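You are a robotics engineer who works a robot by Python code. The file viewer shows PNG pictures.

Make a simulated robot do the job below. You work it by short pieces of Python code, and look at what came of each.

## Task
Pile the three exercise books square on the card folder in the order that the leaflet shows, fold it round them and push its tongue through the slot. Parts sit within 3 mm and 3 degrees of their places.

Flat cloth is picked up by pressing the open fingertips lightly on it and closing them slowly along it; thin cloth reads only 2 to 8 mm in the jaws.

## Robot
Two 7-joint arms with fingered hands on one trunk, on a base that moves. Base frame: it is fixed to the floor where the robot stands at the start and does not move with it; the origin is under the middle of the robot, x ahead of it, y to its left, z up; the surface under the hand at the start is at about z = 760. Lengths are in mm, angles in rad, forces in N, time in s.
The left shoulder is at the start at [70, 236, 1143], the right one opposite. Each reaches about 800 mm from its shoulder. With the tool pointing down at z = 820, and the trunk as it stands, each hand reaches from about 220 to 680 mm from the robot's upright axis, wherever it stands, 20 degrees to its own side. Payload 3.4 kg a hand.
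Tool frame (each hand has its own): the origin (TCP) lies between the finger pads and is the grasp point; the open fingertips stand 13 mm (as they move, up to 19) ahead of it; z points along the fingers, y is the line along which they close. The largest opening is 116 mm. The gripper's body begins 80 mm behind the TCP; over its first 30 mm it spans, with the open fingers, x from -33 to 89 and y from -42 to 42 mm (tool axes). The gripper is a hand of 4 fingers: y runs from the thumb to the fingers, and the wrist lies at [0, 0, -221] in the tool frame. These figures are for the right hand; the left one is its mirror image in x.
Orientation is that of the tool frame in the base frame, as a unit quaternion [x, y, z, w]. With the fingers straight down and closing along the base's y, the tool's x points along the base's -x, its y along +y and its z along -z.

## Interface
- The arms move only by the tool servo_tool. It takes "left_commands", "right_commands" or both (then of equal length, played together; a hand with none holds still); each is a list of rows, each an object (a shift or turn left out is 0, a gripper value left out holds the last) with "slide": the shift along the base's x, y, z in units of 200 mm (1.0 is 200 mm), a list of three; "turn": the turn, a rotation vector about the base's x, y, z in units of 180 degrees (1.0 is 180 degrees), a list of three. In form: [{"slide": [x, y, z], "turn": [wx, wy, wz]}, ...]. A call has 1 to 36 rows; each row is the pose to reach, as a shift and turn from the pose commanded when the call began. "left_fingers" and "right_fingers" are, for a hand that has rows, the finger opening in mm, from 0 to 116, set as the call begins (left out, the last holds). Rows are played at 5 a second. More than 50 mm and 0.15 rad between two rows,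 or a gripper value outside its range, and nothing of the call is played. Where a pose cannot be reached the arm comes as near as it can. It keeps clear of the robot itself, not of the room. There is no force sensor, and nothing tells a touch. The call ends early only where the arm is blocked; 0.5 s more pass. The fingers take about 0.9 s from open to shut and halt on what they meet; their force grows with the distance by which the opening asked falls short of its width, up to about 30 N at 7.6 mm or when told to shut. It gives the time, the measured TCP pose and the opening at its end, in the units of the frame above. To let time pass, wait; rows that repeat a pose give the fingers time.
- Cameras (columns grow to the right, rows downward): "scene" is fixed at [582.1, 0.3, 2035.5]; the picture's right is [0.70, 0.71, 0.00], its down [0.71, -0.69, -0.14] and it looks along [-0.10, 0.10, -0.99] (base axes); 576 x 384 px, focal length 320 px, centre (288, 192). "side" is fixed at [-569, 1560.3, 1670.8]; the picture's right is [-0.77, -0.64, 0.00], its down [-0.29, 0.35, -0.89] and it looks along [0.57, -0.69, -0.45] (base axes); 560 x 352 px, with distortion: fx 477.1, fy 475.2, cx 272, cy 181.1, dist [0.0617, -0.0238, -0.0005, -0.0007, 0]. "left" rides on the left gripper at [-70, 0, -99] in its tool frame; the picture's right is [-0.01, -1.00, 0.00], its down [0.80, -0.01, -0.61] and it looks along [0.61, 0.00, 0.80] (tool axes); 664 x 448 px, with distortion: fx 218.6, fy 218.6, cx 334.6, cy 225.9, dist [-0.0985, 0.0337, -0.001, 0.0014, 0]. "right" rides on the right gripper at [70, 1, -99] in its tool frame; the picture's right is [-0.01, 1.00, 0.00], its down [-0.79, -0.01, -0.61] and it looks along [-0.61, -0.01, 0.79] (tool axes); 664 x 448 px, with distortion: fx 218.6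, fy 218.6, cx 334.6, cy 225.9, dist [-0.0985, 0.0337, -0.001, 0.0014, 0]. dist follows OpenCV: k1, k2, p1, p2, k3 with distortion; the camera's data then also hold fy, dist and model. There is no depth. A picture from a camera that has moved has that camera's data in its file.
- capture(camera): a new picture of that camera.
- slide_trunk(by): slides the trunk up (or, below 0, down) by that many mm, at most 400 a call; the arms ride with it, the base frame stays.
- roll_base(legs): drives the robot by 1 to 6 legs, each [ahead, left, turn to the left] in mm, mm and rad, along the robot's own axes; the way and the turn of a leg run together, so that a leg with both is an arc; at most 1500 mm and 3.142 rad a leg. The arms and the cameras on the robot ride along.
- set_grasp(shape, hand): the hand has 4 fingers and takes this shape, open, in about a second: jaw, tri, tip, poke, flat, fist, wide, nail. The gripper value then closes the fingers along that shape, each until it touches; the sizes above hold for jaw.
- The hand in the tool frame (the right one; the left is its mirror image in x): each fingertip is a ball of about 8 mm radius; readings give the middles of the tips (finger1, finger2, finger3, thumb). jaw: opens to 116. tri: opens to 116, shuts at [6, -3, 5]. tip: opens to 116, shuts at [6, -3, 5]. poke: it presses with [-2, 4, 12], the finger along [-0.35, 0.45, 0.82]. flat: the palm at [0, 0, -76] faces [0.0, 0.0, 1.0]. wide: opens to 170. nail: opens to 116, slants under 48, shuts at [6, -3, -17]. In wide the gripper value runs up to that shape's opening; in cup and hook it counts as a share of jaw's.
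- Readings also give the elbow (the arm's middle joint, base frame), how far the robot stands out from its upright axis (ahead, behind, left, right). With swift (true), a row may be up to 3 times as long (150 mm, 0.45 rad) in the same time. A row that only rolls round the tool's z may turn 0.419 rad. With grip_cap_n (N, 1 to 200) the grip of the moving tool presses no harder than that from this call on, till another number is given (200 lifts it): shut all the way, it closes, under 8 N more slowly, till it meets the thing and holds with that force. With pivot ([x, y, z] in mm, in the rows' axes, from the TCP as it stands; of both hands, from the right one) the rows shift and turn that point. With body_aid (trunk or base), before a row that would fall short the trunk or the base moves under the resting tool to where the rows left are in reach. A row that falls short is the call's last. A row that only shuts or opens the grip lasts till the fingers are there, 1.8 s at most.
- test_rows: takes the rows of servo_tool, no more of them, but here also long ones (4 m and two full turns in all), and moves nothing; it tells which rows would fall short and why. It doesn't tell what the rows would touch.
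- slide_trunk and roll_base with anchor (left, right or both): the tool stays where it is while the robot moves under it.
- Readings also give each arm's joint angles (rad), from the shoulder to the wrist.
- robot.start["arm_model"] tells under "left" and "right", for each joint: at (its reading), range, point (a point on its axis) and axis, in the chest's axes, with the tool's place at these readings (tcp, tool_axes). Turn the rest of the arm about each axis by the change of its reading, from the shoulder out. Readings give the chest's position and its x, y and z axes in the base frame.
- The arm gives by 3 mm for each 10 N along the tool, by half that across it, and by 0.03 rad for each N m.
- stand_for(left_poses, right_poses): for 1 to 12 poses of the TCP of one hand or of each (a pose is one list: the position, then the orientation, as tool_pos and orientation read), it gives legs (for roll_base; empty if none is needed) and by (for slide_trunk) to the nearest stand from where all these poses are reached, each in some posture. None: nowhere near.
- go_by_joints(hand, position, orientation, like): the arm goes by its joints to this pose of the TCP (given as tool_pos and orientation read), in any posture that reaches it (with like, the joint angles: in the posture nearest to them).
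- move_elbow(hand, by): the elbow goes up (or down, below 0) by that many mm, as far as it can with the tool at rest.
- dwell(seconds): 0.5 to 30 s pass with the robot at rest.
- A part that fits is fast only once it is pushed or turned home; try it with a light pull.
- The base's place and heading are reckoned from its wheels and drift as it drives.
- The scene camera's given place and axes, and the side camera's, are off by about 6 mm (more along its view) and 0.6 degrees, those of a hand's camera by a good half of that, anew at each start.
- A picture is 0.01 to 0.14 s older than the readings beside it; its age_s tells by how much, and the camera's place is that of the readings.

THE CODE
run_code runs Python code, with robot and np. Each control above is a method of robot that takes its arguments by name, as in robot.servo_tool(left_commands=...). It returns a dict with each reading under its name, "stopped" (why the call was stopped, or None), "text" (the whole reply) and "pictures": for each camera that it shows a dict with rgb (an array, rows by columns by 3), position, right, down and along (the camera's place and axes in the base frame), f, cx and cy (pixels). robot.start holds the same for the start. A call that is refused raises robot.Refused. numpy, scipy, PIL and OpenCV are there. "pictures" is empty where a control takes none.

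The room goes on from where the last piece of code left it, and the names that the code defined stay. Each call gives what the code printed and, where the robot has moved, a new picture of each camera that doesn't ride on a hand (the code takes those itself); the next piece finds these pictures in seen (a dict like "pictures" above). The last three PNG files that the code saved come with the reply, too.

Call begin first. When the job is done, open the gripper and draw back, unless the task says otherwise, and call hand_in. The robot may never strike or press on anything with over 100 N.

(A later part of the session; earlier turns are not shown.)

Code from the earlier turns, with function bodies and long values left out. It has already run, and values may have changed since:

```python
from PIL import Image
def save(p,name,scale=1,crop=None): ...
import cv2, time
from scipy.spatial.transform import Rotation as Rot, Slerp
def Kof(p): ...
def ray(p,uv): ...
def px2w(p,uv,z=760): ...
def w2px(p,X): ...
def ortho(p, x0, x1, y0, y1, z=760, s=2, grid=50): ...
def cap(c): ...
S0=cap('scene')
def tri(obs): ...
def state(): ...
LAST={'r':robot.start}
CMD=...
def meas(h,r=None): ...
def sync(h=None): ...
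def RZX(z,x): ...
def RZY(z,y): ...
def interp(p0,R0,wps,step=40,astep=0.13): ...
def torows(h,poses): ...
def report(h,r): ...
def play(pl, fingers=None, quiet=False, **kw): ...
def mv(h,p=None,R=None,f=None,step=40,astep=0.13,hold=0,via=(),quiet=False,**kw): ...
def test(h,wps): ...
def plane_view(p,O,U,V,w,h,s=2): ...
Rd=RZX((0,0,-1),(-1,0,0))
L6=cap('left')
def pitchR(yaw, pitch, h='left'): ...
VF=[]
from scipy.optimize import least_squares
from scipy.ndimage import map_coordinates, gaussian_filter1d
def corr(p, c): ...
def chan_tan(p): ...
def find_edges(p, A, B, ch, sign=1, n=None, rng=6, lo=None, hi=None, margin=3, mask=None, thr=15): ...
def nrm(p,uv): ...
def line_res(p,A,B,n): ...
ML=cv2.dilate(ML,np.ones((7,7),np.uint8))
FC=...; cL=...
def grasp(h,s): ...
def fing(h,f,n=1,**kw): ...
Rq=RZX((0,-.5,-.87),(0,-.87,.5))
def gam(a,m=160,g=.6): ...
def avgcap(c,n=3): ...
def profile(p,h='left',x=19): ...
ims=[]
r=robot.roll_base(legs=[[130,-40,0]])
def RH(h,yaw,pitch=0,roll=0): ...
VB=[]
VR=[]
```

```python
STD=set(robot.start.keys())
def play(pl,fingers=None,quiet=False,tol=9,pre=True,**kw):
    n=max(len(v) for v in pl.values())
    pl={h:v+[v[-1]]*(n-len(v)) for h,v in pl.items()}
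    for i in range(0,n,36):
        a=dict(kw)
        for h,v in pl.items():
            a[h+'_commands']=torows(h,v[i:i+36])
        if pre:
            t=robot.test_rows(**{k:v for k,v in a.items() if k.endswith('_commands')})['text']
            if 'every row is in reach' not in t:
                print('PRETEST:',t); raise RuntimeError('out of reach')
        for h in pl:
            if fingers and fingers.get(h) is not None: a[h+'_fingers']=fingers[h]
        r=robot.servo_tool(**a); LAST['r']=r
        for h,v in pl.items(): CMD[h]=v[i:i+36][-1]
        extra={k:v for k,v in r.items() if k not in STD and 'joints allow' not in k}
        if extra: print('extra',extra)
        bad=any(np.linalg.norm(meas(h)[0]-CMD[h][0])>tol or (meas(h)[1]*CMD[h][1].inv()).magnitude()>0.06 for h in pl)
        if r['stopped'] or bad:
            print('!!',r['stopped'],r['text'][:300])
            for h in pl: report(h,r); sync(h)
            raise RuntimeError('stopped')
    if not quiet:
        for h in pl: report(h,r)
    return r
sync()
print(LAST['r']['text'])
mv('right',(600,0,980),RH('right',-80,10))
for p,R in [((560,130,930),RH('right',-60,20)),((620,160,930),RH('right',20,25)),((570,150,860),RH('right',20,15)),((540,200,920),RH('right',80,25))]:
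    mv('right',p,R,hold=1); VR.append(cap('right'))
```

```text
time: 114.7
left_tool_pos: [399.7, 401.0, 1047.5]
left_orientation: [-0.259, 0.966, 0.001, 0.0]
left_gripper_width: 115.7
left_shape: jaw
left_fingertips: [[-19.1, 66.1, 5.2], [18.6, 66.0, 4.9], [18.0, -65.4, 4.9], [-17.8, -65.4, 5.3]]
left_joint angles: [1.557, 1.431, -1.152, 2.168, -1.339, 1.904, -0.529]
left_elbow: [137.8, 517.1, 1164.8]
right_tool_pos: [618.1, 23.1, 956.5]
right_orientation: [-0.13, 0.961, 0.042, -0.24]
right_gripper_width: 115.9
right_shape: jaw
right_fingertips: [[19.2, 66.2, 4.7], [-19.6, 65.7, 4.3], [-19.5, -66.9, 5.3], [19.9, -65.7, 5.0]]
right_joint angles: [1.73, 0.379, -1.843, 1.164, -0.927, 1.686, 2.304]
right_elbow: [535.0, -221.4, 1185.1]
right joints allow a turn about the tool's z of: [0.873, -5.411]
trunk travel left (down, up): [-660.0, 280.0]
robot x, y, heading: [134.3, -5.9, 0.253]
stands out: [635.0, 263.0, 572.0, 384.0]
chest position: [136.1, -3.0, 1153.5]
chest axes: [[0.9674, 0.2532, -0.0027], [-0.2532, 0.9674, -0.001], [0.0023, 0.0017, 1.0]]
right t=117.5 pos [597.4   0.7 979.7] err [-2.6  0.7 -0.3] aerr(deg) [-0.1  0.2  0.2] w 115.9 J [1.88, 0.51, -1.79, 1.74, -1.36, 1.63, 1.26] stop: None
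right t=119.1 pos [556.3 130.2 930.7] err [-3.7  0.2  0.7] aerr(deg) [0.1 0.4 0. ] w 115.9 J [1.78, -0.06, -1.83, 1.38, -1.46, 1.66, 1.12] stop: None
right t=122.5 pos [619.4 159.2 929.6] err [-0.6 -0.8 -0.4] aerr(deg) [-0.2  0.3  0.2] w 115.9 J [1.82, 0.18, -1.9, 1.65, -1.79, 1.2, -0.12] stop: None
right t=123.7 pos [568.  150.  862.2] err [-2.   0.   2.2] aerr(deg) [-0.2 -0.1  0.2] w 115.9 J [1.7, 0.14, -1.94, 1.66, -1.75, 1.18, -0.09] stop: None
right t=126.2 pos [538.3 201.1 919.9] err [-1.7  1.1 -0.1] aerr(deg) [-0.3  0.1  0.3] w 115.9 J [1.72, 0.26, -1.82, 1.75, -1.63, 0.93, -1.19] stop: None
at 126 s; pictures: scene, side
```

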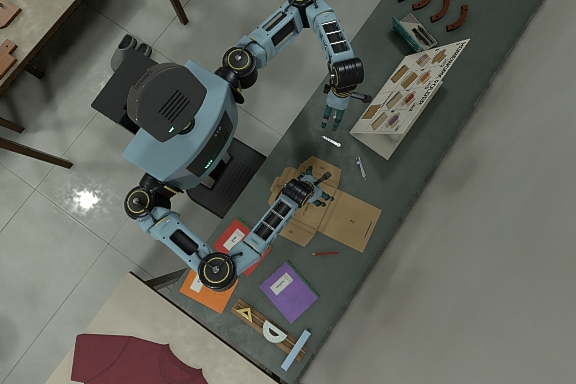

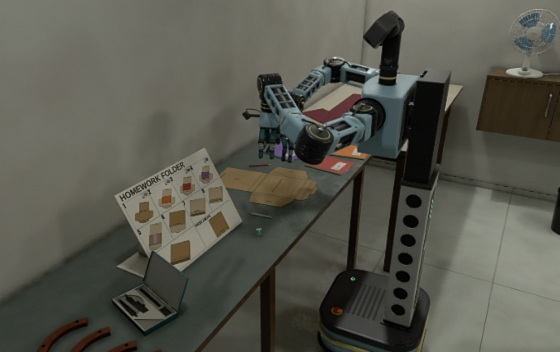

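```python
MR=np.zeros((448,664),np.uint8)
cv2.fillPoly(MR,[np.array([[65,448],[140,370],[140,235],[190,162],[228,162],[248,225],[270,355],[405,355],[425,220],[442,160],[485,160],[542,225],[540,375],[600,448]])],1)
MR=cv2.dilate(MR,np.ones((7,7),np.uint8))
def F2W(pose,ab):
    ab=np.array(ab,float); one=ab.ndim==1; ab=np.atleast_2d(ab); c,s=np.cos(pose[3]),np.sin(pose[3])
    h=ab[:,2] if ab.shape[1]>2 else 0*ab[:,0]
    o=np.c_[pose[0]+c*ab[:,0]-s*ab[:,1],pose[1]+s*ab[:,0]+c*ab[:,1],pose[2]+h]
    return o[0] if one else o
def W2F(pose,X):
    X=np.array(X,float); one=X.ndim==1; X=np.atleast_2d(X)-np.array(pose[:3]); c,s=np.cos(pose[3]),np.sin(pose[3])
    o=np.c_[c*X[:,0]+s*X[:,1],-s*X[:,0]+c*X[:,1],X[:,2]]
    return o[0] if one else o
P0=np.array([545.,160.7,763,np.radians(19.8)])
half0=W2F(P0,FC[[23,0,1,2,3,4,5,6,7,8,9,10]])[:,:2]
def fullc(half): return np.vstack([half,half[::-1]*[1,-1]])
SC=np.array([1,1,1,.001,.001,.001])
def fitfolder(groups,half,poses,cs,iters=(7,4,3)):
    # groups: list of (views,mask)
    G=len(groups); nv=[len(g[0]) for g in groups]; dv=[np.zeros((n,6)) for n in nv]
    for rng in iters:
        obs=[]; C=fullc(half); N=len(C)
        for g,(vs,M) in enumerate(groups):
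            P=F2W(poses[g],C)
            for vi,v in enumerate(vs):
                q=corr(corr(v,cs[g]),dv[g][vi]*SC); ch=chan_tan(v)
                for i in range(N):
                    e=find_edges(q,P[i],P[(i+1)%N],ch,1,rng=rng,mask=M,lo=(-12,15),hi=(22,90))
                    if len(e): obs.append((g,vi,i,nrm(v,e)))
        def unpack(x):
            h=x[:24].reshape(-1,2); k=24; ps=[];cc=[];dd=[]
            for g in range(G):
                ps.append(x[k:k+4]*[1,1,1,.001]); cc.append(x[k+4:k+10]*SC); k+=10
                dd.append(x[k:k+6*nv[g]].reshape(-1,6)); k+=6*nv[g]
            return h,ps,cc,dd
        def res(x):
            h,ps,cc,dd=unpack(x); C=fullc(h); Ps=[F2W(p,C) for p in ps]
            qs=[[corr(corr(v,cc[g]),dd[g][i]*SC) for i,v in enumerate(groups[g][0])] for g in range(G)]
            r=[line_res(qs[g][vi],Ps[g][i],Ps[g][(i+1)%N],n) for g,vi,i,n in obs]
            r+=[(h-half0).ravel()/10,[(h[1,0]+h[6,0])*3]]
            for g in range(G): r+=[cc[g]/SC/[3,3,3,6,6,6]*.7,(dd[g]/[.5,.5,.5,2,2,2]).ravel()*.7]
            return np.concatenate(r)
        x0=np.concatenate([half.ravel()]+[np.r_[np.array(poses[g])/[1,1,1,.001],cs[g]/SC,dv[g].ravel()] for g in range(G)])
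        so=least_squares(res,x0,loss='soft_l1',f_scale=.7,max_nfev=12)
        half,poses,cs,dv=unpack(so.x); print(len(so.fun),np.median(abs(so.fun)))
    return half,poses,cs,dv
t0=time.time()
half,poses,cs,dv=fitfolder([(VF+[L6],ML),(VR+VB[:2],MR)],half0,[P0,P0],[cL,np.zeros(6)],iters=(8,4))
print(time.time()-t0)
print(half); print([(p[:3],np.degrees(p[3])) for p in poses]); print([c/SC for c in cs]); print(dv[1])
```

```text
2501 0.07100753429536522
2563 0.06995041247837926
72.38692569732666
[[ 288.4   93.9]
 [  88.4   93.8]
 [  88.3  114.2]
 [  72.4  173.9]
 [ -58.4  173.9]
 [ -88.1  114.5]
 [ -88.4   93.8]
 [-114.8   93.5]
 [-137.    77.7]
 [-136.9   34.4]
 [-145.8   34.2]
 [-152.9   27.2]]
[(array([544.8, 160.7, 760.2]), np.float64(19.860936513709)), (array([542.3, 161.1, 764.2]), np.float64(19.96556348609285))]
[array([ 1.4,  0.7, -2.5, -3.8, -8.8,  0.2]), array([ 0.3,  1.5,  2.3, -5.8, -0.9,  0.2])]
[[-0.   0.3  0.5 -0.1 -0.1  0.7]
 [-0.2  0.2 -0.1 -1.5 -0.9  0.5]
 [-0.6 -0.7  0.1  2.  -0.3  1.5]
 [ 1.7 -0.1  0.3 -0.4 -0.4 -1.3]
 [-0.2 -0.1 -0.4 -0.1 -0.1 -0.3]
 [ 0.1  0.1 -0.  -0.2  0.5 -0.8]
 [ 0.2 -0.1  0.9 -0.2  0.2  0.1]
 [-0.1  0.  -0.8  0.6  0.1  0.6]
 [ 0.1 -0.2 -0.2  1.   0.2  0.5]
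 [-0.   0.4 -0.  -1.6  0.8 -2.1]]
at 126 s; pictures: none, as the robot has not moved
```

```python
import datetime; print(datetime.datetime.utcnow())
cL,cR=cs; PFL,PFR=poses
def fview(q,pose,a0,a1,b0,b1,h=0,s=3):
    # picture up = +a, left = +b
    c,sn=np.cos(pose[3]),np.sin(pose[3])
    return plane_view(q,F2W(pose,[a1,b1,h]),[sn,-c,0],[-c,-sn,0],b1-b0,a1-a0,s)
def fgrid(im,a0,a1,b0,b1,s,g=20):
    im=im.copy(); ov=im.copy(); H,W=im.shape[:2]
    for a in range(int(np.ceil(a0/g))*g,int(a1)+1,g):
        r=int((a1-a)*s); cv2.line(ov,(0,r),(W,r),(255,255,255),1)
        for t in(im,ov): cv2.putText(t,str(a),(2,r-2),0,.4,(255,255,0),1)
    for b in range(int(np.ceil(b0/g))*g,int(b1)+1,g):
        c=int((b1-b)*s); cv2.line(ov,(c,0),(c,H),(255,255,255),1)
        for t in(im,ov): cv2.putText(t,str(b),(c+2,12),0,.4,(0,255,255),1)
    return cv2.addWeighted(im,.8,ov,.2,0)
import matplotlib; matplotlib.use('Agg'); import matplotlib.pyplot as plt
fig,ax=plt.subplots(2,1,figsize=(16,10))
for k in (5,6,7):
    q=corr(corr(VR[k],cR),dv[1][k]*SC); s=5
    im=fview(q,PFR,-160,295,-180,180,s=s).astype(float)[...,0]
    aa=295-(np.arange(im.shape[0])+.5)/s; bb=180-(np.arange(im.shape[1])+.5)/s
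    ax[0].plot(aa,im[:,(abs(bb)<25)].mean(1)); ax[1].plot(bb,im[(aa>-50)&(aa<-10)].mean(0))
    if k==5: Image.fromarray(fgrid(fview(q,PFR,-160,295,-180,180,s=3),-160,295,-180,180,3)).save('o.png')
ax[0].set_xticks(np.arange(-160,300,10));ax[1].set_xticks(np.arange(-180,181,10))
for a in ax: a.grid(); a.set_ylim(60,170); a.tick_params(labelsize=7)
plt.tight_layout(); plt.savefig('a.png')
```

```text
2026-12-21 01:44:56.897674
Traceback (most recent call last):
  File "code20", line 17, in <module>
    import matplotlib; matplotlib.use('Agg'); import matplotlib.pyplot as plt
    ^^^^^^^^^^^^^^^^^
ModuleNotFoundError: No module named 'matplotlib'
at 126 s; pictures: none, as the robot has not moved
```

```python
from scipy.signal import find_peaks
for k in (4,5,6,7):
    q=corr(corr(VR[k],cR),dv[1][k]*SC); s=5
    im=fview(q,PFR,-160,295,-180,180,s=s).astype(float)[...,0]
    aa=295-(np.arange(im.shape[0])+.5)/s; bb=180-(np.arange(im.shape[1])+.5)/s
    for nm,x,pr in(('a',aa,im[:,(abs(bb)<25)].mean(1)),('b',bb,im[(aa>-50)&(aa<-10)].mean(0))):
        pk,pp=find_peaks(-gaussian_filter1d(pr,1),prominence=5,width=1,wlen=60)
        print(k,nm,[(round(x[i],1),int(p),round(w/s,1)) for i,p,w in zip(pk,pp['prominences'],pp['widths']) if pr[i]>45])
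    if k==5: Image.fromarray(fgrid(fview(q,PFR,-160,295,-180,180,s=3),-160,295,-180,180,3)).save('o.png')
```

```text
4 a [(np.float64(112.3), 11, np.float64(6.0)), (np.float64(88.3), 30, np.float64(3.5)), (np.float64(13.3), 18, np.float64(7.1)), (np.float64(-64.7), 10, np.float64(3.2)), (np.float64(-89.7), 10, np.float64(6.3))]
4 b [(np.float64(112.9), 8, np.float64(5.6)), (np.float64(92.1), 17, np.float64(4.0)), (np.float64(-91.1), 15, np.float64(5.3)), (np.float64(-114.1), 8, np.float64(4.0))]
5 a [(np.float64(193.9), 5, np.float64(3.1)), (np.float64(112.3), 10, np.float64(6.0)), (np.float64(88.3), 27, np.float64(3.7)), (np.float64(12.9), 17, np.float64(7.1)), (np.float64(-64.5), 11, np.float64(3.4)), (np.float64(-89.7), 9, np.float64(5.8))]
5 b [(np.float64(92.3), 20, np.float64(3.6)), (np.float64(-91.1), 14, np.float64(5.3)), (np.float64(-113.5), 12, np.float64(6.3))]
6 a [(np.float64(112.1), 12, np.float64(5.6)), (np.float64(88.3), 37, np.float64(2.5)), (np.float64(47.3), 7, np.float64(8.9)), (np.float64(10.7), 11, np.float64(5.4)), (np.float64(-64.9), 11, np.float64(3.0)), (np.float64(-89.7), 10, np.float64(6.3))]
6 b [(np.float64(-90.9), 14, np.float64(5.1)), (np.float64(-114.1), 10, np.float64(4.9))]
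7 a [(np.float64(194.1), 5, np.float64(3.0)), (np.float64(112.3), 11, np.float64(5.9)), (np.float64(88.3), 30, np.float64(3.3)), (np.float64(13.5), 17, np.float64(7.2)), (np.float64(-64.7), 10, np.float64(3.2)), (np.float64(-89.9), 8, np.float64(5.8))]
7 b [(np.float64(112.9), 7, np.float64(4.1)), (np.float64(92.1), 22, np.float64(2.8)), (np.float64(-91.1), 14, np.float64(5.6)), (np.float64(-113.1), 11, np.float64(5.9))]
at 126 s; pictures: o.png
```

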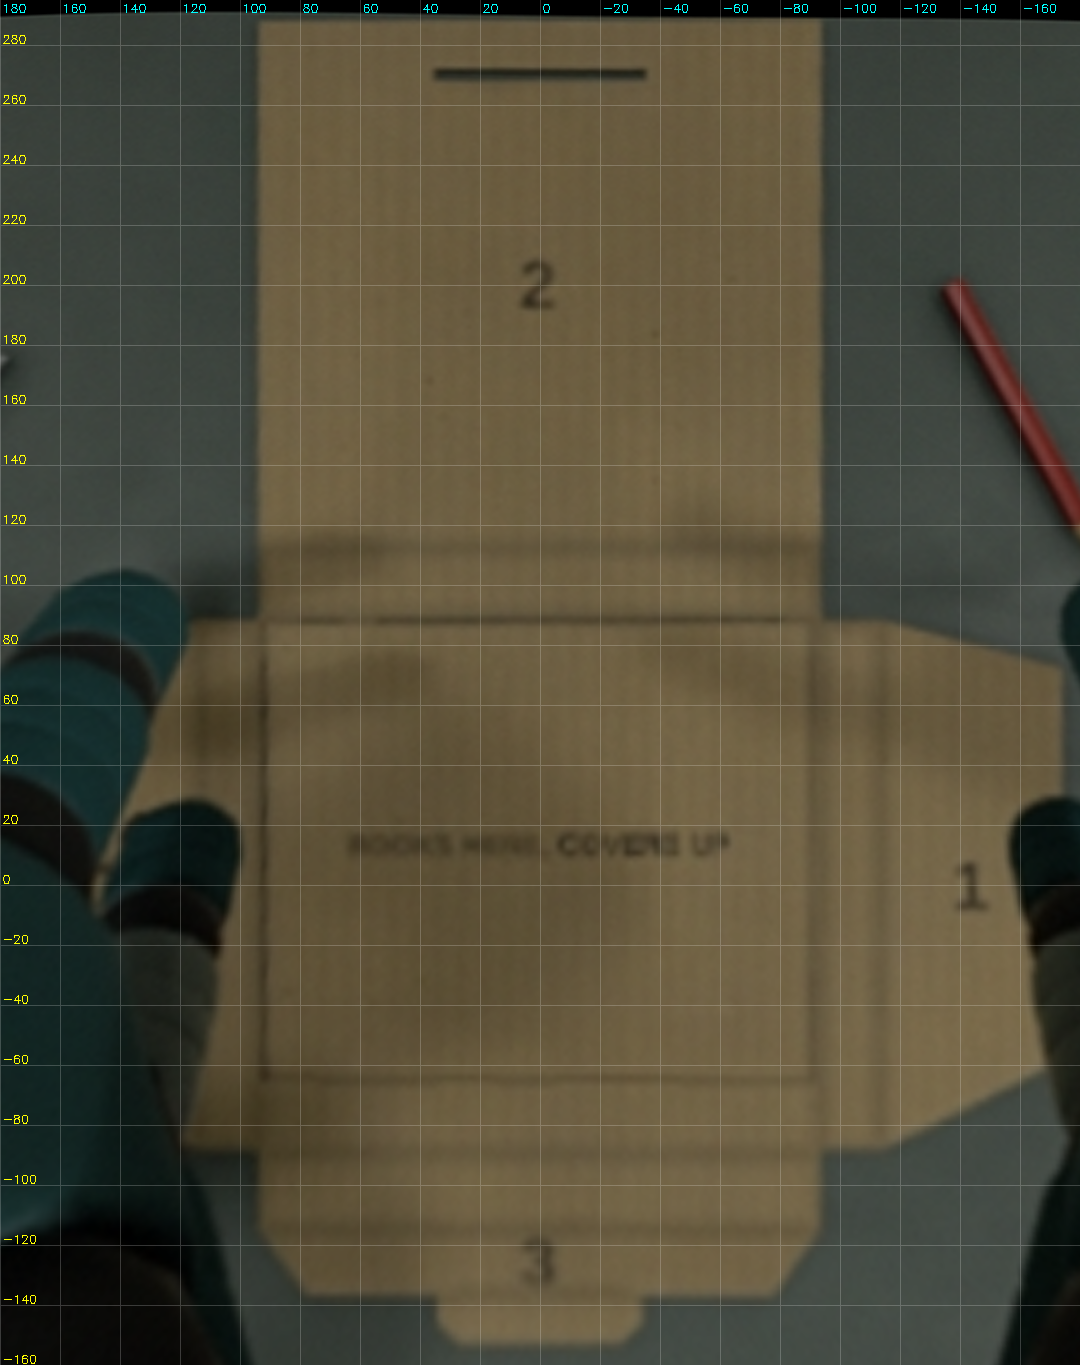

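```python
mv('right',(560,-100,940),RH('right',0,5),via=[((600,100,950),RH('right',20,10))])
mv('right',(530,-330,900),RH('right',18,0))
grasp('right','wide')
for f in (170,160,150,145,170): fing('right',f,3)
VB.append(cap('right')); save(VB[-1],'b.png',2)
def chan_book(p,col):
    a=np.asarray(p['rgb']).astype(float); r,g,b=a[...,0],a[...,1],a[...,2]
    return {'orange':r-b,'red':r-g,'purple':(b+r)/2-g}[col]
def chan_green(p):
    a=np.asarray(p['rgb']).astype(float); r,g,b=a[...,0],a[...,1],a[...,2]; return g-(r+b)/2
for i in (1,3):
    Image.fromarray(ortho(corr(VB[i],cR),390,700,-430,-40,z=770,s=3.5,grid=20)).save('o%d.png'%i)
```

```text
right t=129.7 pos [ 559.2 -101.5  939.6] err [-0.8 -1.5 -0.4] aerr(deg) [-0.1  0.3  0.2] w 115.9 J [2.01, 1.04, -2.0, 2.26, -1.52, 1.39, -0.14] stop: None
right t=131.5 pos [ 529.8 -332.   900. ] err [-0.2 -2.   0. ] aerr(deg) [ 0.1  0.4 -0.1] w 115.9 J [1.98, 1.94, -2.01, 2.28, -1.71, 1.63, -1.25] stop: None
right wide 170.1 [[19.2, 93.7, -12.5], [-18.8, 93.8, -12.8], [-18.6, -93.9, -12.8], [19.8, -94.1, -13.4]]
right f 170 -> 170.1 [[19.4, 95.2, -13.5], [-19.4, 95.5, -13.9], [-19.4, -95.2, -13.5], [18.6, -95.7, -13.9]]
right f 160 -> 158.5 [[19.0, 87.9, -9.0], [-19.4, 90.0, -8.8], [-19.8, -87.9, -8.3], [18.8, -87.1, -7.6]]
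right f 150 -> 149.5 [[18.7, 82.5, -6.6], [-19.1, 84.0, -6.1], [-19.8, -83.0, -5.8], [19.5, -83.0, -5.8]]
right f 145 -> 145.4 [[18.8, 78.9, -4.7], [-19.4, 80.1, -5.0], [-18.6, -79.3, -4.4], [19.0, -81.1, -6.0]]
right f 170 -> 169.8 [[19.6, 95.2, -13.8], [-18.8, 93.7, -13.7], [-19.1, -95.6, -14.2], [19.3, -94.4, -13.7]]
at 139 s; pictures: scene, side, b.png, o1.png, o3.png
```

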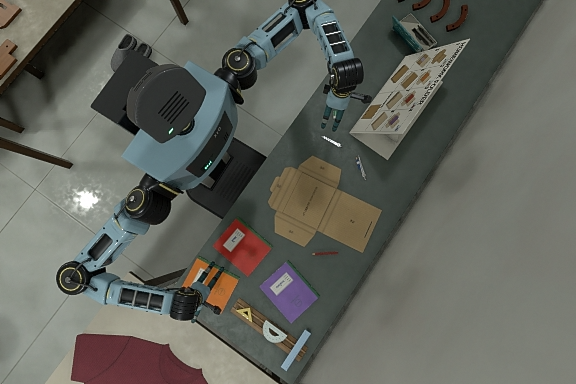

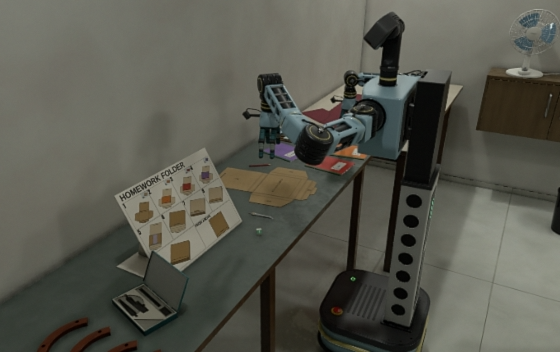

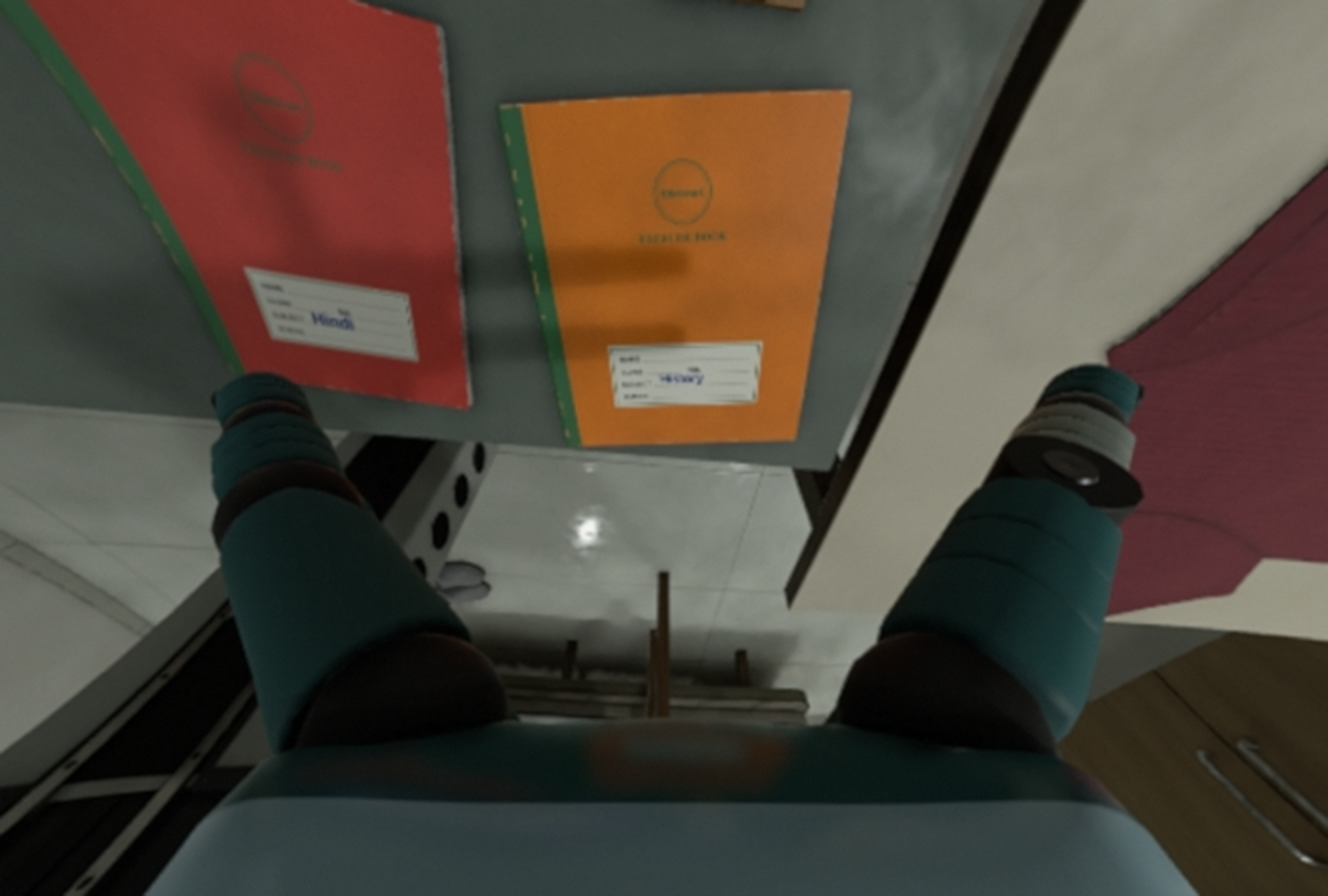

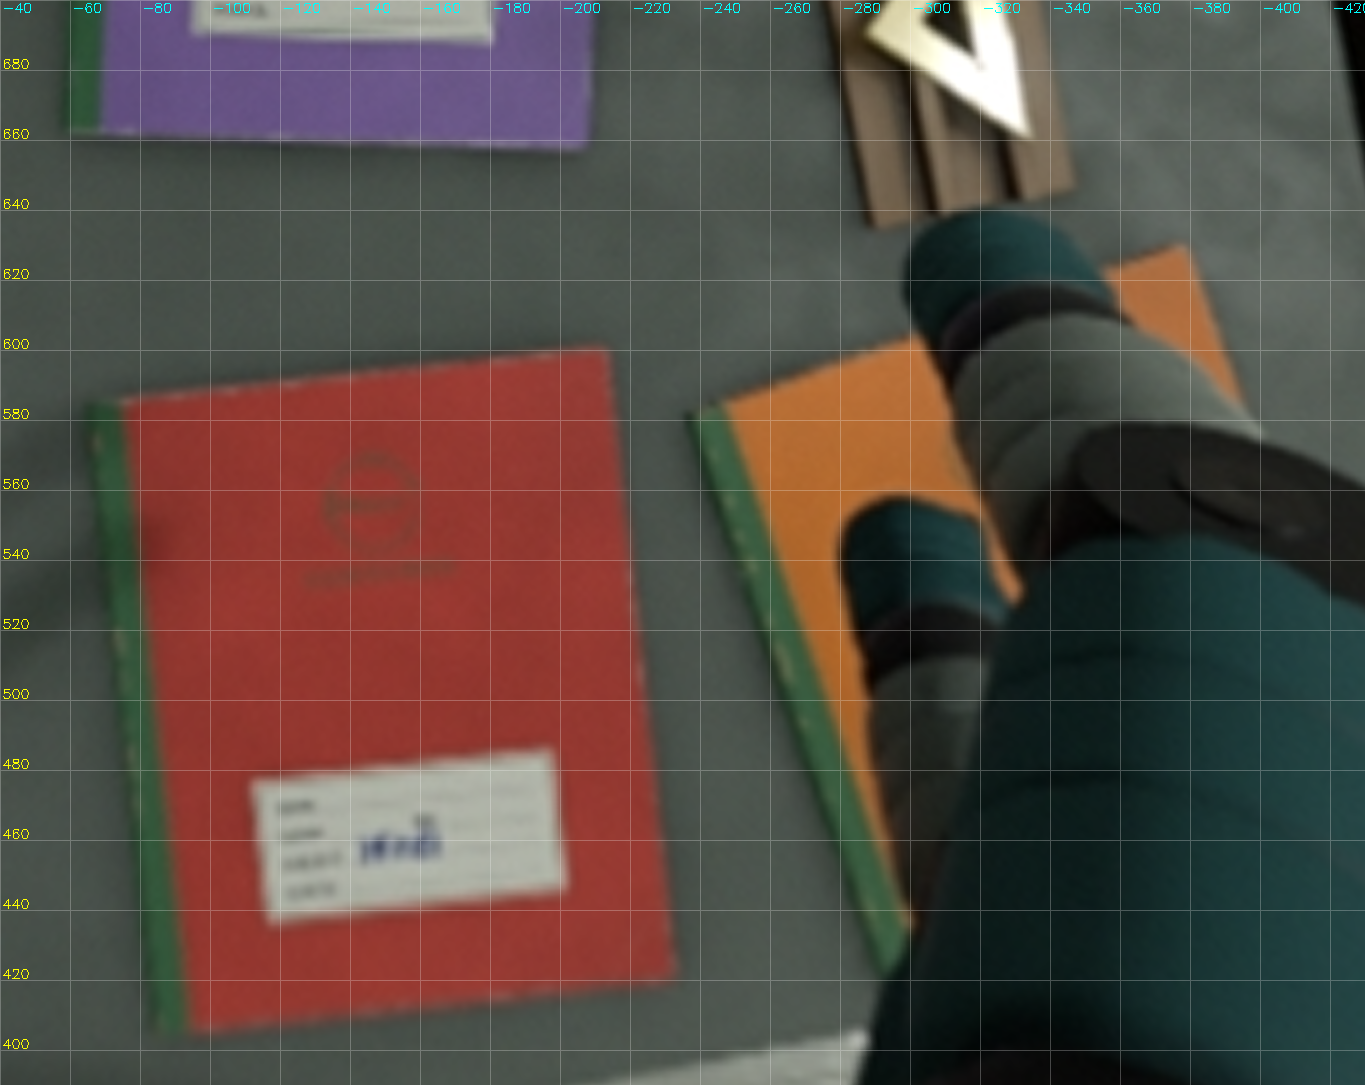

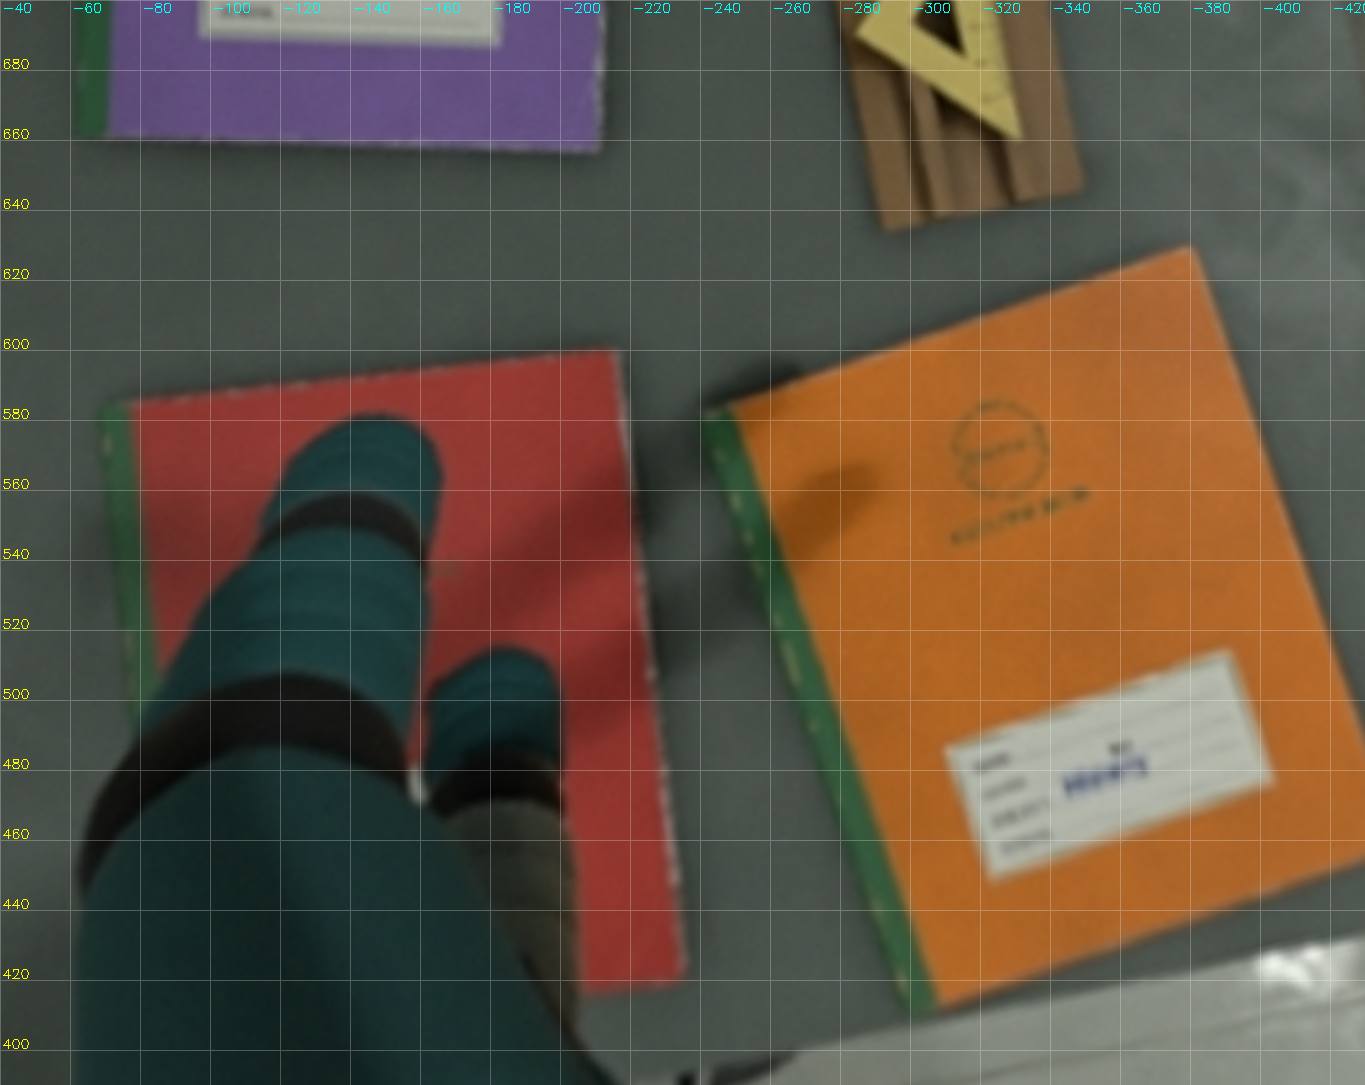

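```python
def fitbook(views,col,pose,dims=(180,150,9),free_z=False,free_dims=False,iters=(8,4),verbose=True):
    # views: list of (corrected picture, mask); pose x,y,ztop,heading (toward the book's head); spine on the left
    pose=np.array(pose,float); dims=np.array(dims,float)
    def C(pose,d): return F2W(pose,[(d[0]/2,d[1]/2-d[2]),(-d[0]/2,d[1]/2-d[2]),(-d[0]/2,-d[1]/2),(d[0]/2,-d[1]/2)])
    for rng in iters:
        P=C(pose,dims); obs=[]
        for q,M in views:
            ch=chan_book(q,col)
            for i in range(4):
                e=find_edges(q,P[i],P[(i+1)%4],ch,1,rng=rng,mask=M,margin=6,thr=15)
                if len(e): obs.append((q,i,nrm(q,e)))
        z0=pose[2]; d0=dims.copy()
        def res(x):
            P=C(x[:4]*[1,1,1,.001],x[4:])
            return np.concatenate([line_res(q,P[i],P[(i+1)%4],n) for q,i,n in obs]+[[(x[2]-z0)*(.05 if free_z else 100)],(x[4:]-d0)*[.05 if free_dims else 100,100,.05 if free_dims else 100]])
        so=least_squares(res,np.r_[pose/[1,1,1,.001],dims],loss='soft_l1',f_scale=.5)
        pose=so.x[:4]*[1,1,1,.001]; dims=so.x[4:]
    if verbose: print(col,pose[:3],'%.2f deg'%np.degrees(pose[3]),dims,'n',[(i,len(n)) for q,i,n in obs],'res %.2f'%np.median(abs(so.fun)))
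    return pose
vb=[(corr(v,cR),MR) for v in VB]
BK={}
BK['orange']=fitbook([vb[i] for i in(3,4,5,6)],'orange',(520,-340,770,np.radians(18.7)),free_z=True,free_dims=True)
BK['red']=fitbook([vb[i] for i in(1,2,4,5)],'red',(503,-149.5,770,np.radians(6)),free_z=True,free_dims=True)
BK['purple']=fitbook([vb[i] for i in(0,1,2,5)],'purple',(750,-136,770,np.radians(-2)),free_z=True,free_dims=True)
# neighbour table's near top edge: plane through it from two views
def edge3d(obs):
    Ns=[];ds=[]
    for p,a,b in obs:
        n=np.cross(ray(p,a)[0],ray(p,b)[0]); n/=np.linalg.norm(n); Ns.append(n); ds.append(n@p['position'])
    return np.array(Ns),np.array(ds)
Ns,ds=edge3d([(vb[6][0],(1084/2,0),(790/2,608/2)),(vb[0][0],(1232/2,0),(1150/2,800/2))])
for x in (450,550,650): print(x,np.linalg.solve(Ns[:,1:],ds-Ns[:,0]*x))
print(px2w(vb[6][0],[(1020/2,20/2),(835/2,468/2)],763))
```

```text
orange [ 518.7 -341.3  765.5] 19.25 deg [185.5 150.    8.1] n [(0, 30), (1, 23), (2, 30), (3, 23), (0, 24), (1, 17), (2, 30), (3, 23), (0, 20), (2, 30), (3, 23), (0, 30), (1, 23), (2, 30), (3, 23)] res 0.29
red [ 501.  -149.2  768.3] 6.35 deg [183.  150.    9.8] n [(0, 30), (1, 23), (2, 30), (3, 23), (0, 30), (1, 23), (2, 30), (3, 23), (0, 30), (1, 7), (2, 27), (3, 23), (0, 30), (1, 23), (2, 30), (3, 23)] res 0.18
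purple [ 750.4 -136.2  769.4] -1.80 deg [182.2 150.   10.1] n [(0, 30), (1, 23), (2, 30), (3, 23), (0, 29), (1, 23), (2, 29), (0, 18), (1, 23), (2, 19), (0, 25), (1, 20), (2, 28), (3, 18)] res 0.24
450 [-499.6  763.9]
550 [-479.9  763.3]
650 [-460.2  762.8]
[[ 670.7 -435.   763. ]
 [ 441.5 -483.7  763. ]]
at 139 s; pictures: none, as the robot has not moved
```

```python
BD=(181,150,9.5)
BK['orange']=fitbook([vb[i] for i in(3,4,5,6)],'orange',(520,-340,769,np.radians(18.7)),BD)
b=BK['orange']; Rb=RH('right',np.degrees(b[3]))
mv('right',(b[0],b[1],800),Rb,f=164,step=25,hold=2)
p=corr(cap('right'),cR); save(p,'a.png',2)
b=fitbook([(p,None)],'orange',b,BD)
def tipsW(h,r=None):
    r=r or LAST['r']; P,R=meas(h,r); return P+R.apply(r[h+'_fingertips'])
print(tipsW('right'))
```

```text
orange [ 520.1 -339.5  769. ] 19.22 deg [181.  150.    9.5] n [(0, 30), (1, 23), (2, 30), (3, 23), (0, 24), (1, 17), (2, 30), (3, 23), (0, 20), (2, 30), (3, 23), (0, 30), (1, 23), (2, 30), (3, 23)] res 0.41
right t=140.4 pos [ 518.8 -339.2  800.9] err [-1.3  0.3  0.9] aerr(deg) [-0.2  0.5  0. ] w 164.5 J [1.78, 1.88, -2.22, 2.19, -1.89, 1.26, -1.26] stop: None
orange [ 512.9 -342.   769. ] 19.24 deg [181.  150.    9.5] n [(1, 1)] res 0.00
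[[ 567.2 -418.1  810.6]
 [ 530.7 -430.1  810.8]
 [ 471.  -259.7  811. ]
 [ 507.9 -247.9  810.1]]
at 140 s; pictures: scene, side, a.png
```

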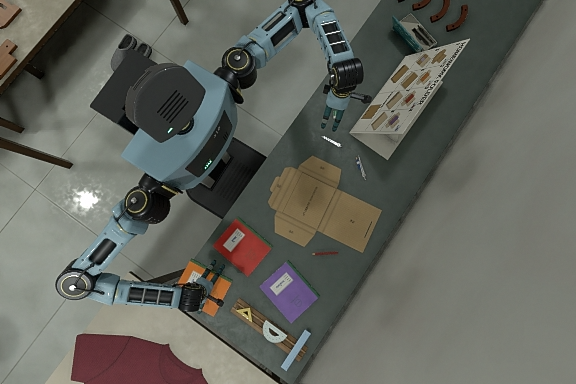

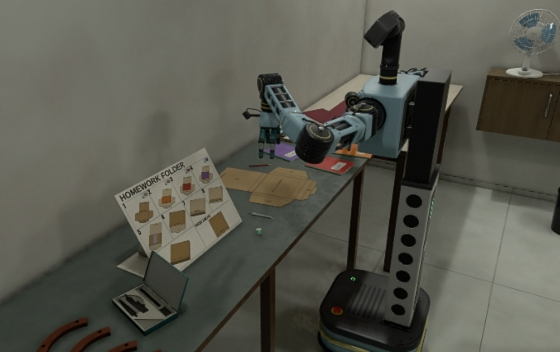

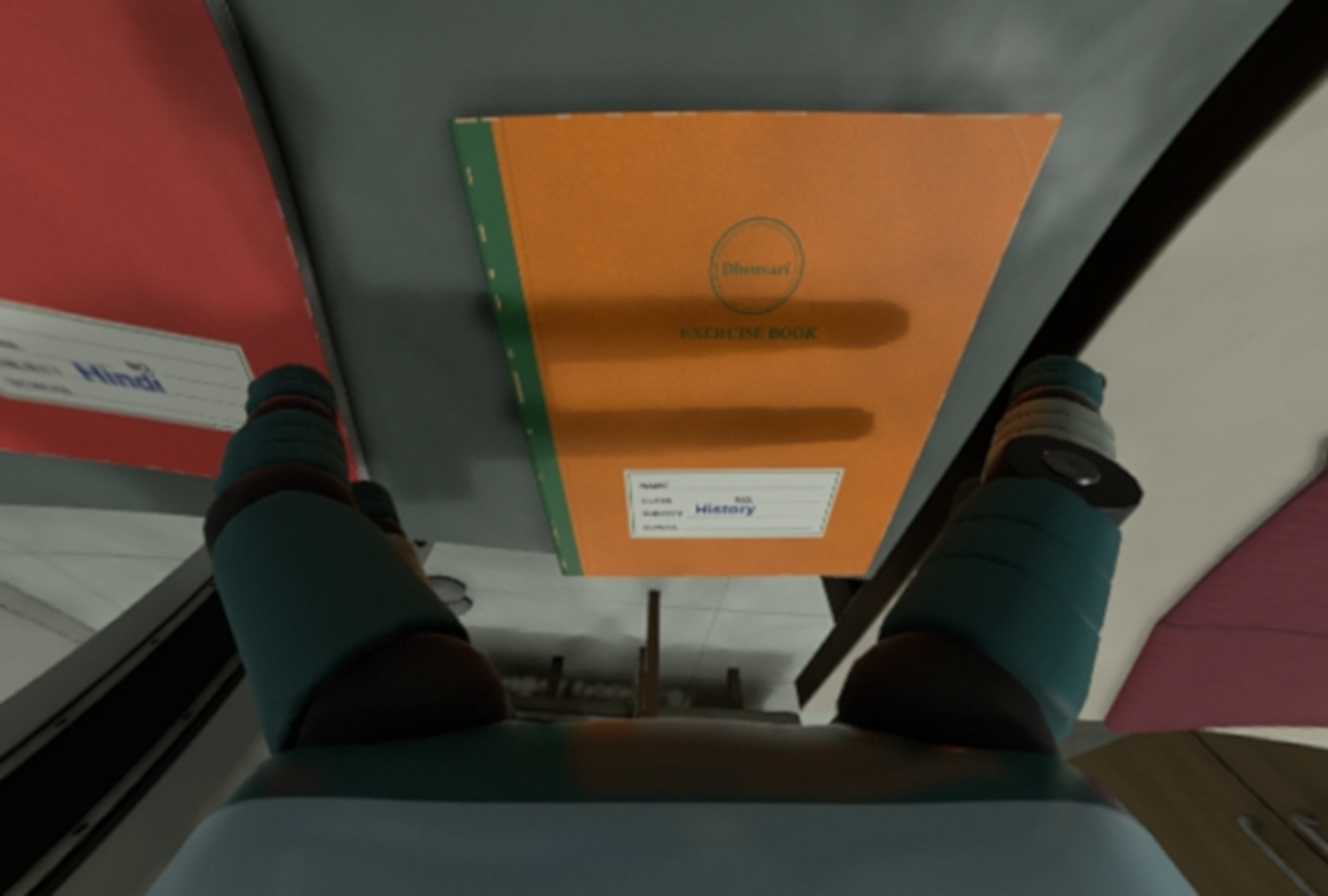

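```python
p2=corr(cap('right'),cR); S1=cap('scene')
print(p2['position'],p2['along'],p['position'],p['age_s'])
a=ortho(p2,380,680,-500,-200,z=769,s=2,grid=20); bb=ortho(vb[6][0],380,680,-500,-200,z=769,s=2,grid=20)
c=ortho(S1,360,660,-500,-200,z=769,s=2,grid=20); d=ortho(S0,360,660,-500,-200,z=769,s=2,grid=20)
Image.fromarray(np.vstack([np.hstack([a,bb]),np.hstack([c,d])])).save('a.png')
print(LAST['r']['text'])
```

```text
[ 584.1 -319.2  897.6] [-0.6 -0.2 -0.8] [ 584.1 -319.2  897.6] 0.025
time: 140.4
left_tool_pos: [401.4, 400.3, 1047.9]
left_orientation: [-0.259, 0.966, 0.002, 0.0]
left_gripper_width: 115.7
left_shape: jaw
left_fingertips: [[-19.1, 66.1, 5.2], [18.6, 66.0, 4.9], [18.0, -65.4, 4.9], [-17.8, -65.4, 5.3]]
left_joint angles: [1.552, 1.429, -1.155, 2.166, -1.346, 1.899, -0.531]
left_elbow: [137.9, 515.7, 1166.9]
right_tool_pos: [518.8, -339.2, 800.9]
right_orientation: [0.986, 0.167, -0.005, 0.001]
right_gripper_width: 164.5
right_shape: wide
right_fingertips: [[19.6, 90.4, -9.9], [-18.8, 89.7, -9.7], [-19.1, -90.8, -9.9], [19.7, -89.8, -9.4]]
right_joint angles: [1.784, 1.878, -2.218, 2.19, -1.888, 1.262, -1.265]
right_elbow: [277.6, -486.8, 1123.6]
right joints allow a turn about the tool's z of: [4.363, -1.745]
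trunk travel left (down, up): [-660.0, 280.0]
robot x, y, heading: [134.3, -5.9, 0.253]
stands out: [454.0, 263.0, 570.0, 570.0]
chest position: [135.8, -5.8, 1155.0]
chest axes: [[0.9674, 0.2532, -0.0012], [-0.2532, 0.9674, 0.0003], [0.0012, 0.0001, 1.0]]
at 140 s; pictures: a.png
```

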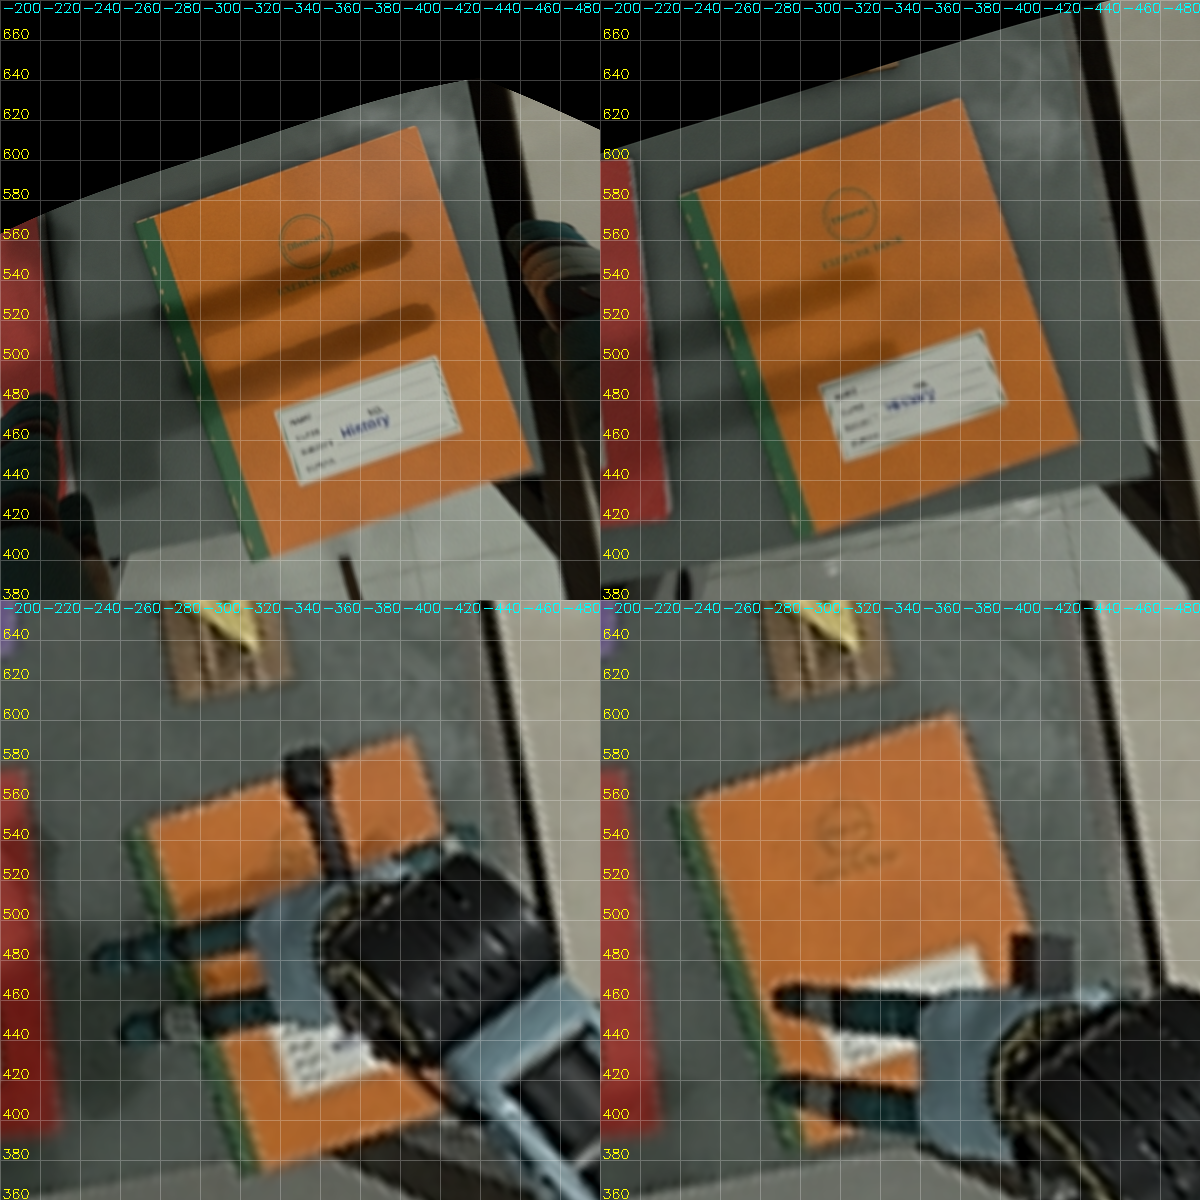

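```python
b=fitbook([(p2,None)],'orange',(507.5,-367,769,np.radians(19.2)),BD,iters=(10,5,4))
Rb=RH('right',np.degrees(b[3]))
mv('right',(b[0],b[1],790),Rb,step=15,hold=2)
p=corr(cap('right'),cR); save(p,'a.png',2)
b=fitbook([(p,None)],'orange',b,BD)
b=fitbook([(p,None)],'orange',b,BD,free_z=True)
```

```text
orange [ 507.8 -367.4  769. ] 19.14 deg [181.  150.    9.5] n [(0, 30), (1, 23), (2, 30), (3, 23)] res 0.60
right t=141.5 pos [ 505.4 -366.8  789.3] err [-2.4  0.6 -0.7] aerr(deg) [-0.1  0.6  0.1] w 161.3 J [1.74, 1.96, -2.2, 2.17, -1.9, 1.23, -1.37] stop: None
orange [ 508.4 -367.   769. ] 18.95 deg [181.  150.    9.5] n [(0, 30), (1, 23), (2, 29)] res 0.95
orange [ 506.6 -367.5  767.6] 19.08 deg [181.  150.    9.5] n [(0, 30), (1, 23), (2, 30)] res 0.06
at 142 s; pictures: scene, side, a.png
```

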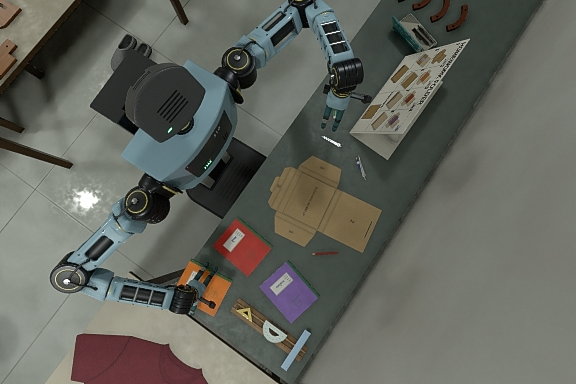

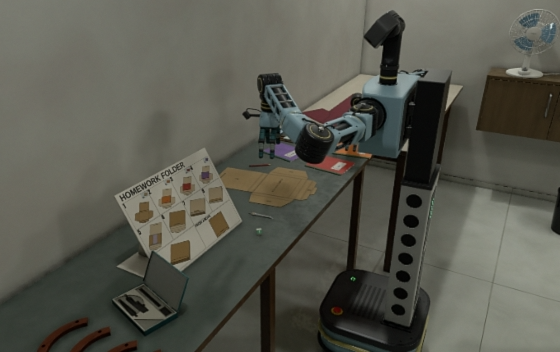

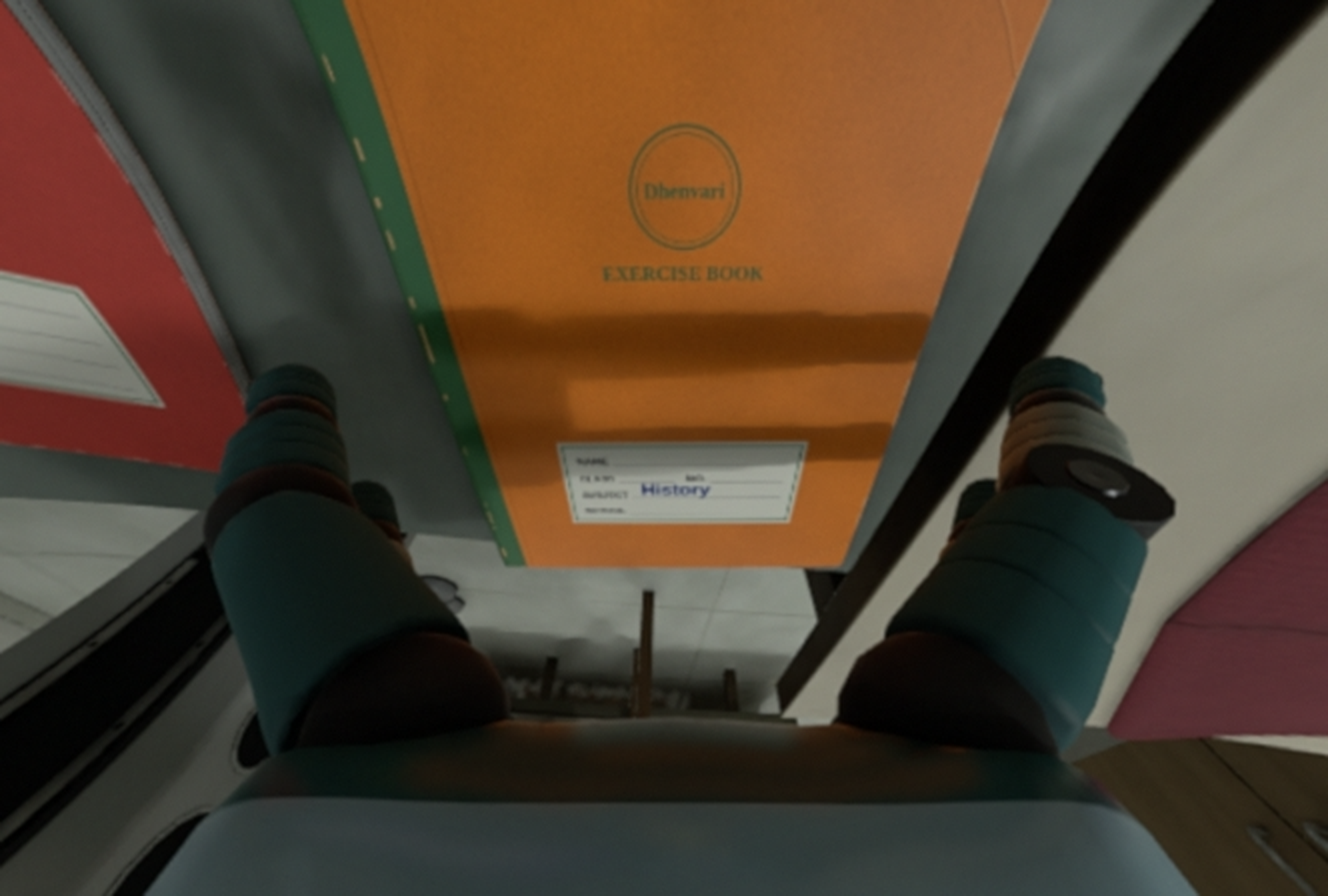

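```python
def log(h,tag=''):
    r=LAST['r']; P,R=meas(h); T=tipsW(h)
    print(tag,'cmd z %.1f'%CMD[h][0][2],'err',P-CMD[h][0],'w',r[h+'_gripper_width'],'tipz',T[:,2],'tips y',np.array(r[h+'_fingertips'])[:,1],'tz',np.array(r[h+'_fingertips'])[:,2])
x,y=b[0]+1,b[1]
for z in (775,768,765,763,761,759,757):
    mv('right',(x,y,z),step=8,hold=1,quiet=True,f=164); log('right')
save(cap('right'),'a.png',2)
```

```text
cmd z 775.0 err [-1.  -0.9 -0.5] w 161.3 tipz [784.5 786.  784.7 783.9] tips y [ 87.8  90.2 -89.1 -89.8] tz [-10.3 -11.5  -9.9  -9.4]
 cmd z 768.0 err [-2.   0.2 -0.1] w 161.3 tipz [777.9 779.4 778.1 777.3] tips y [ 87.8  90.2 -89.1 -89.8] tz [-10.3 -11.5  -9.9  -9.4]
 cmd z 765.0 err [-1.2 -0.2  0.3] w 161.3 tipz [775.3 776.8 775.5 774.7] tips y [ 87.8  90.2 -89.1 -89.8] tz [-10.3 -11.5  -9.9  -9.4]
 cmd z 763.0 err [-2.  -1.2  1.2] w 161.3 tipz [774.2 775.7 774.4 773.6] tips y [ 87.8  90.2 -89.1 -89.8] tz [-10.3 -11.5  -9.9  -9.4]
 cmd z 761.0 err [-0.1 -0.3 -0.1] w 161.3 tipz [770.9 772.4 771.1 770.3] tips y [ 87.8  90.2 -89.1 -89.8] tz [-10.3 -11.5  -9.9  -9.4]
 cmd z 759.0 err [-0.8 -1.3 -0.4] w 161.3 tipz [768.6 770.1 768.8 768. ] tips y [ 87.8  90.2 -89.1 -89.8] tz [-10.3 -11.5  -9.9  -9.4]
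 cmd z 757.0 err [-1.4  0.1  1.2] w 161.3 tipz [768.2 769.7 768.4 767.6] tips y [ 87.8  90.2 -89.1 -89.8] tz [-10.3 -11.5  -9.9  -9.4]
at 146 s; pictures: scene, side, a.png
```

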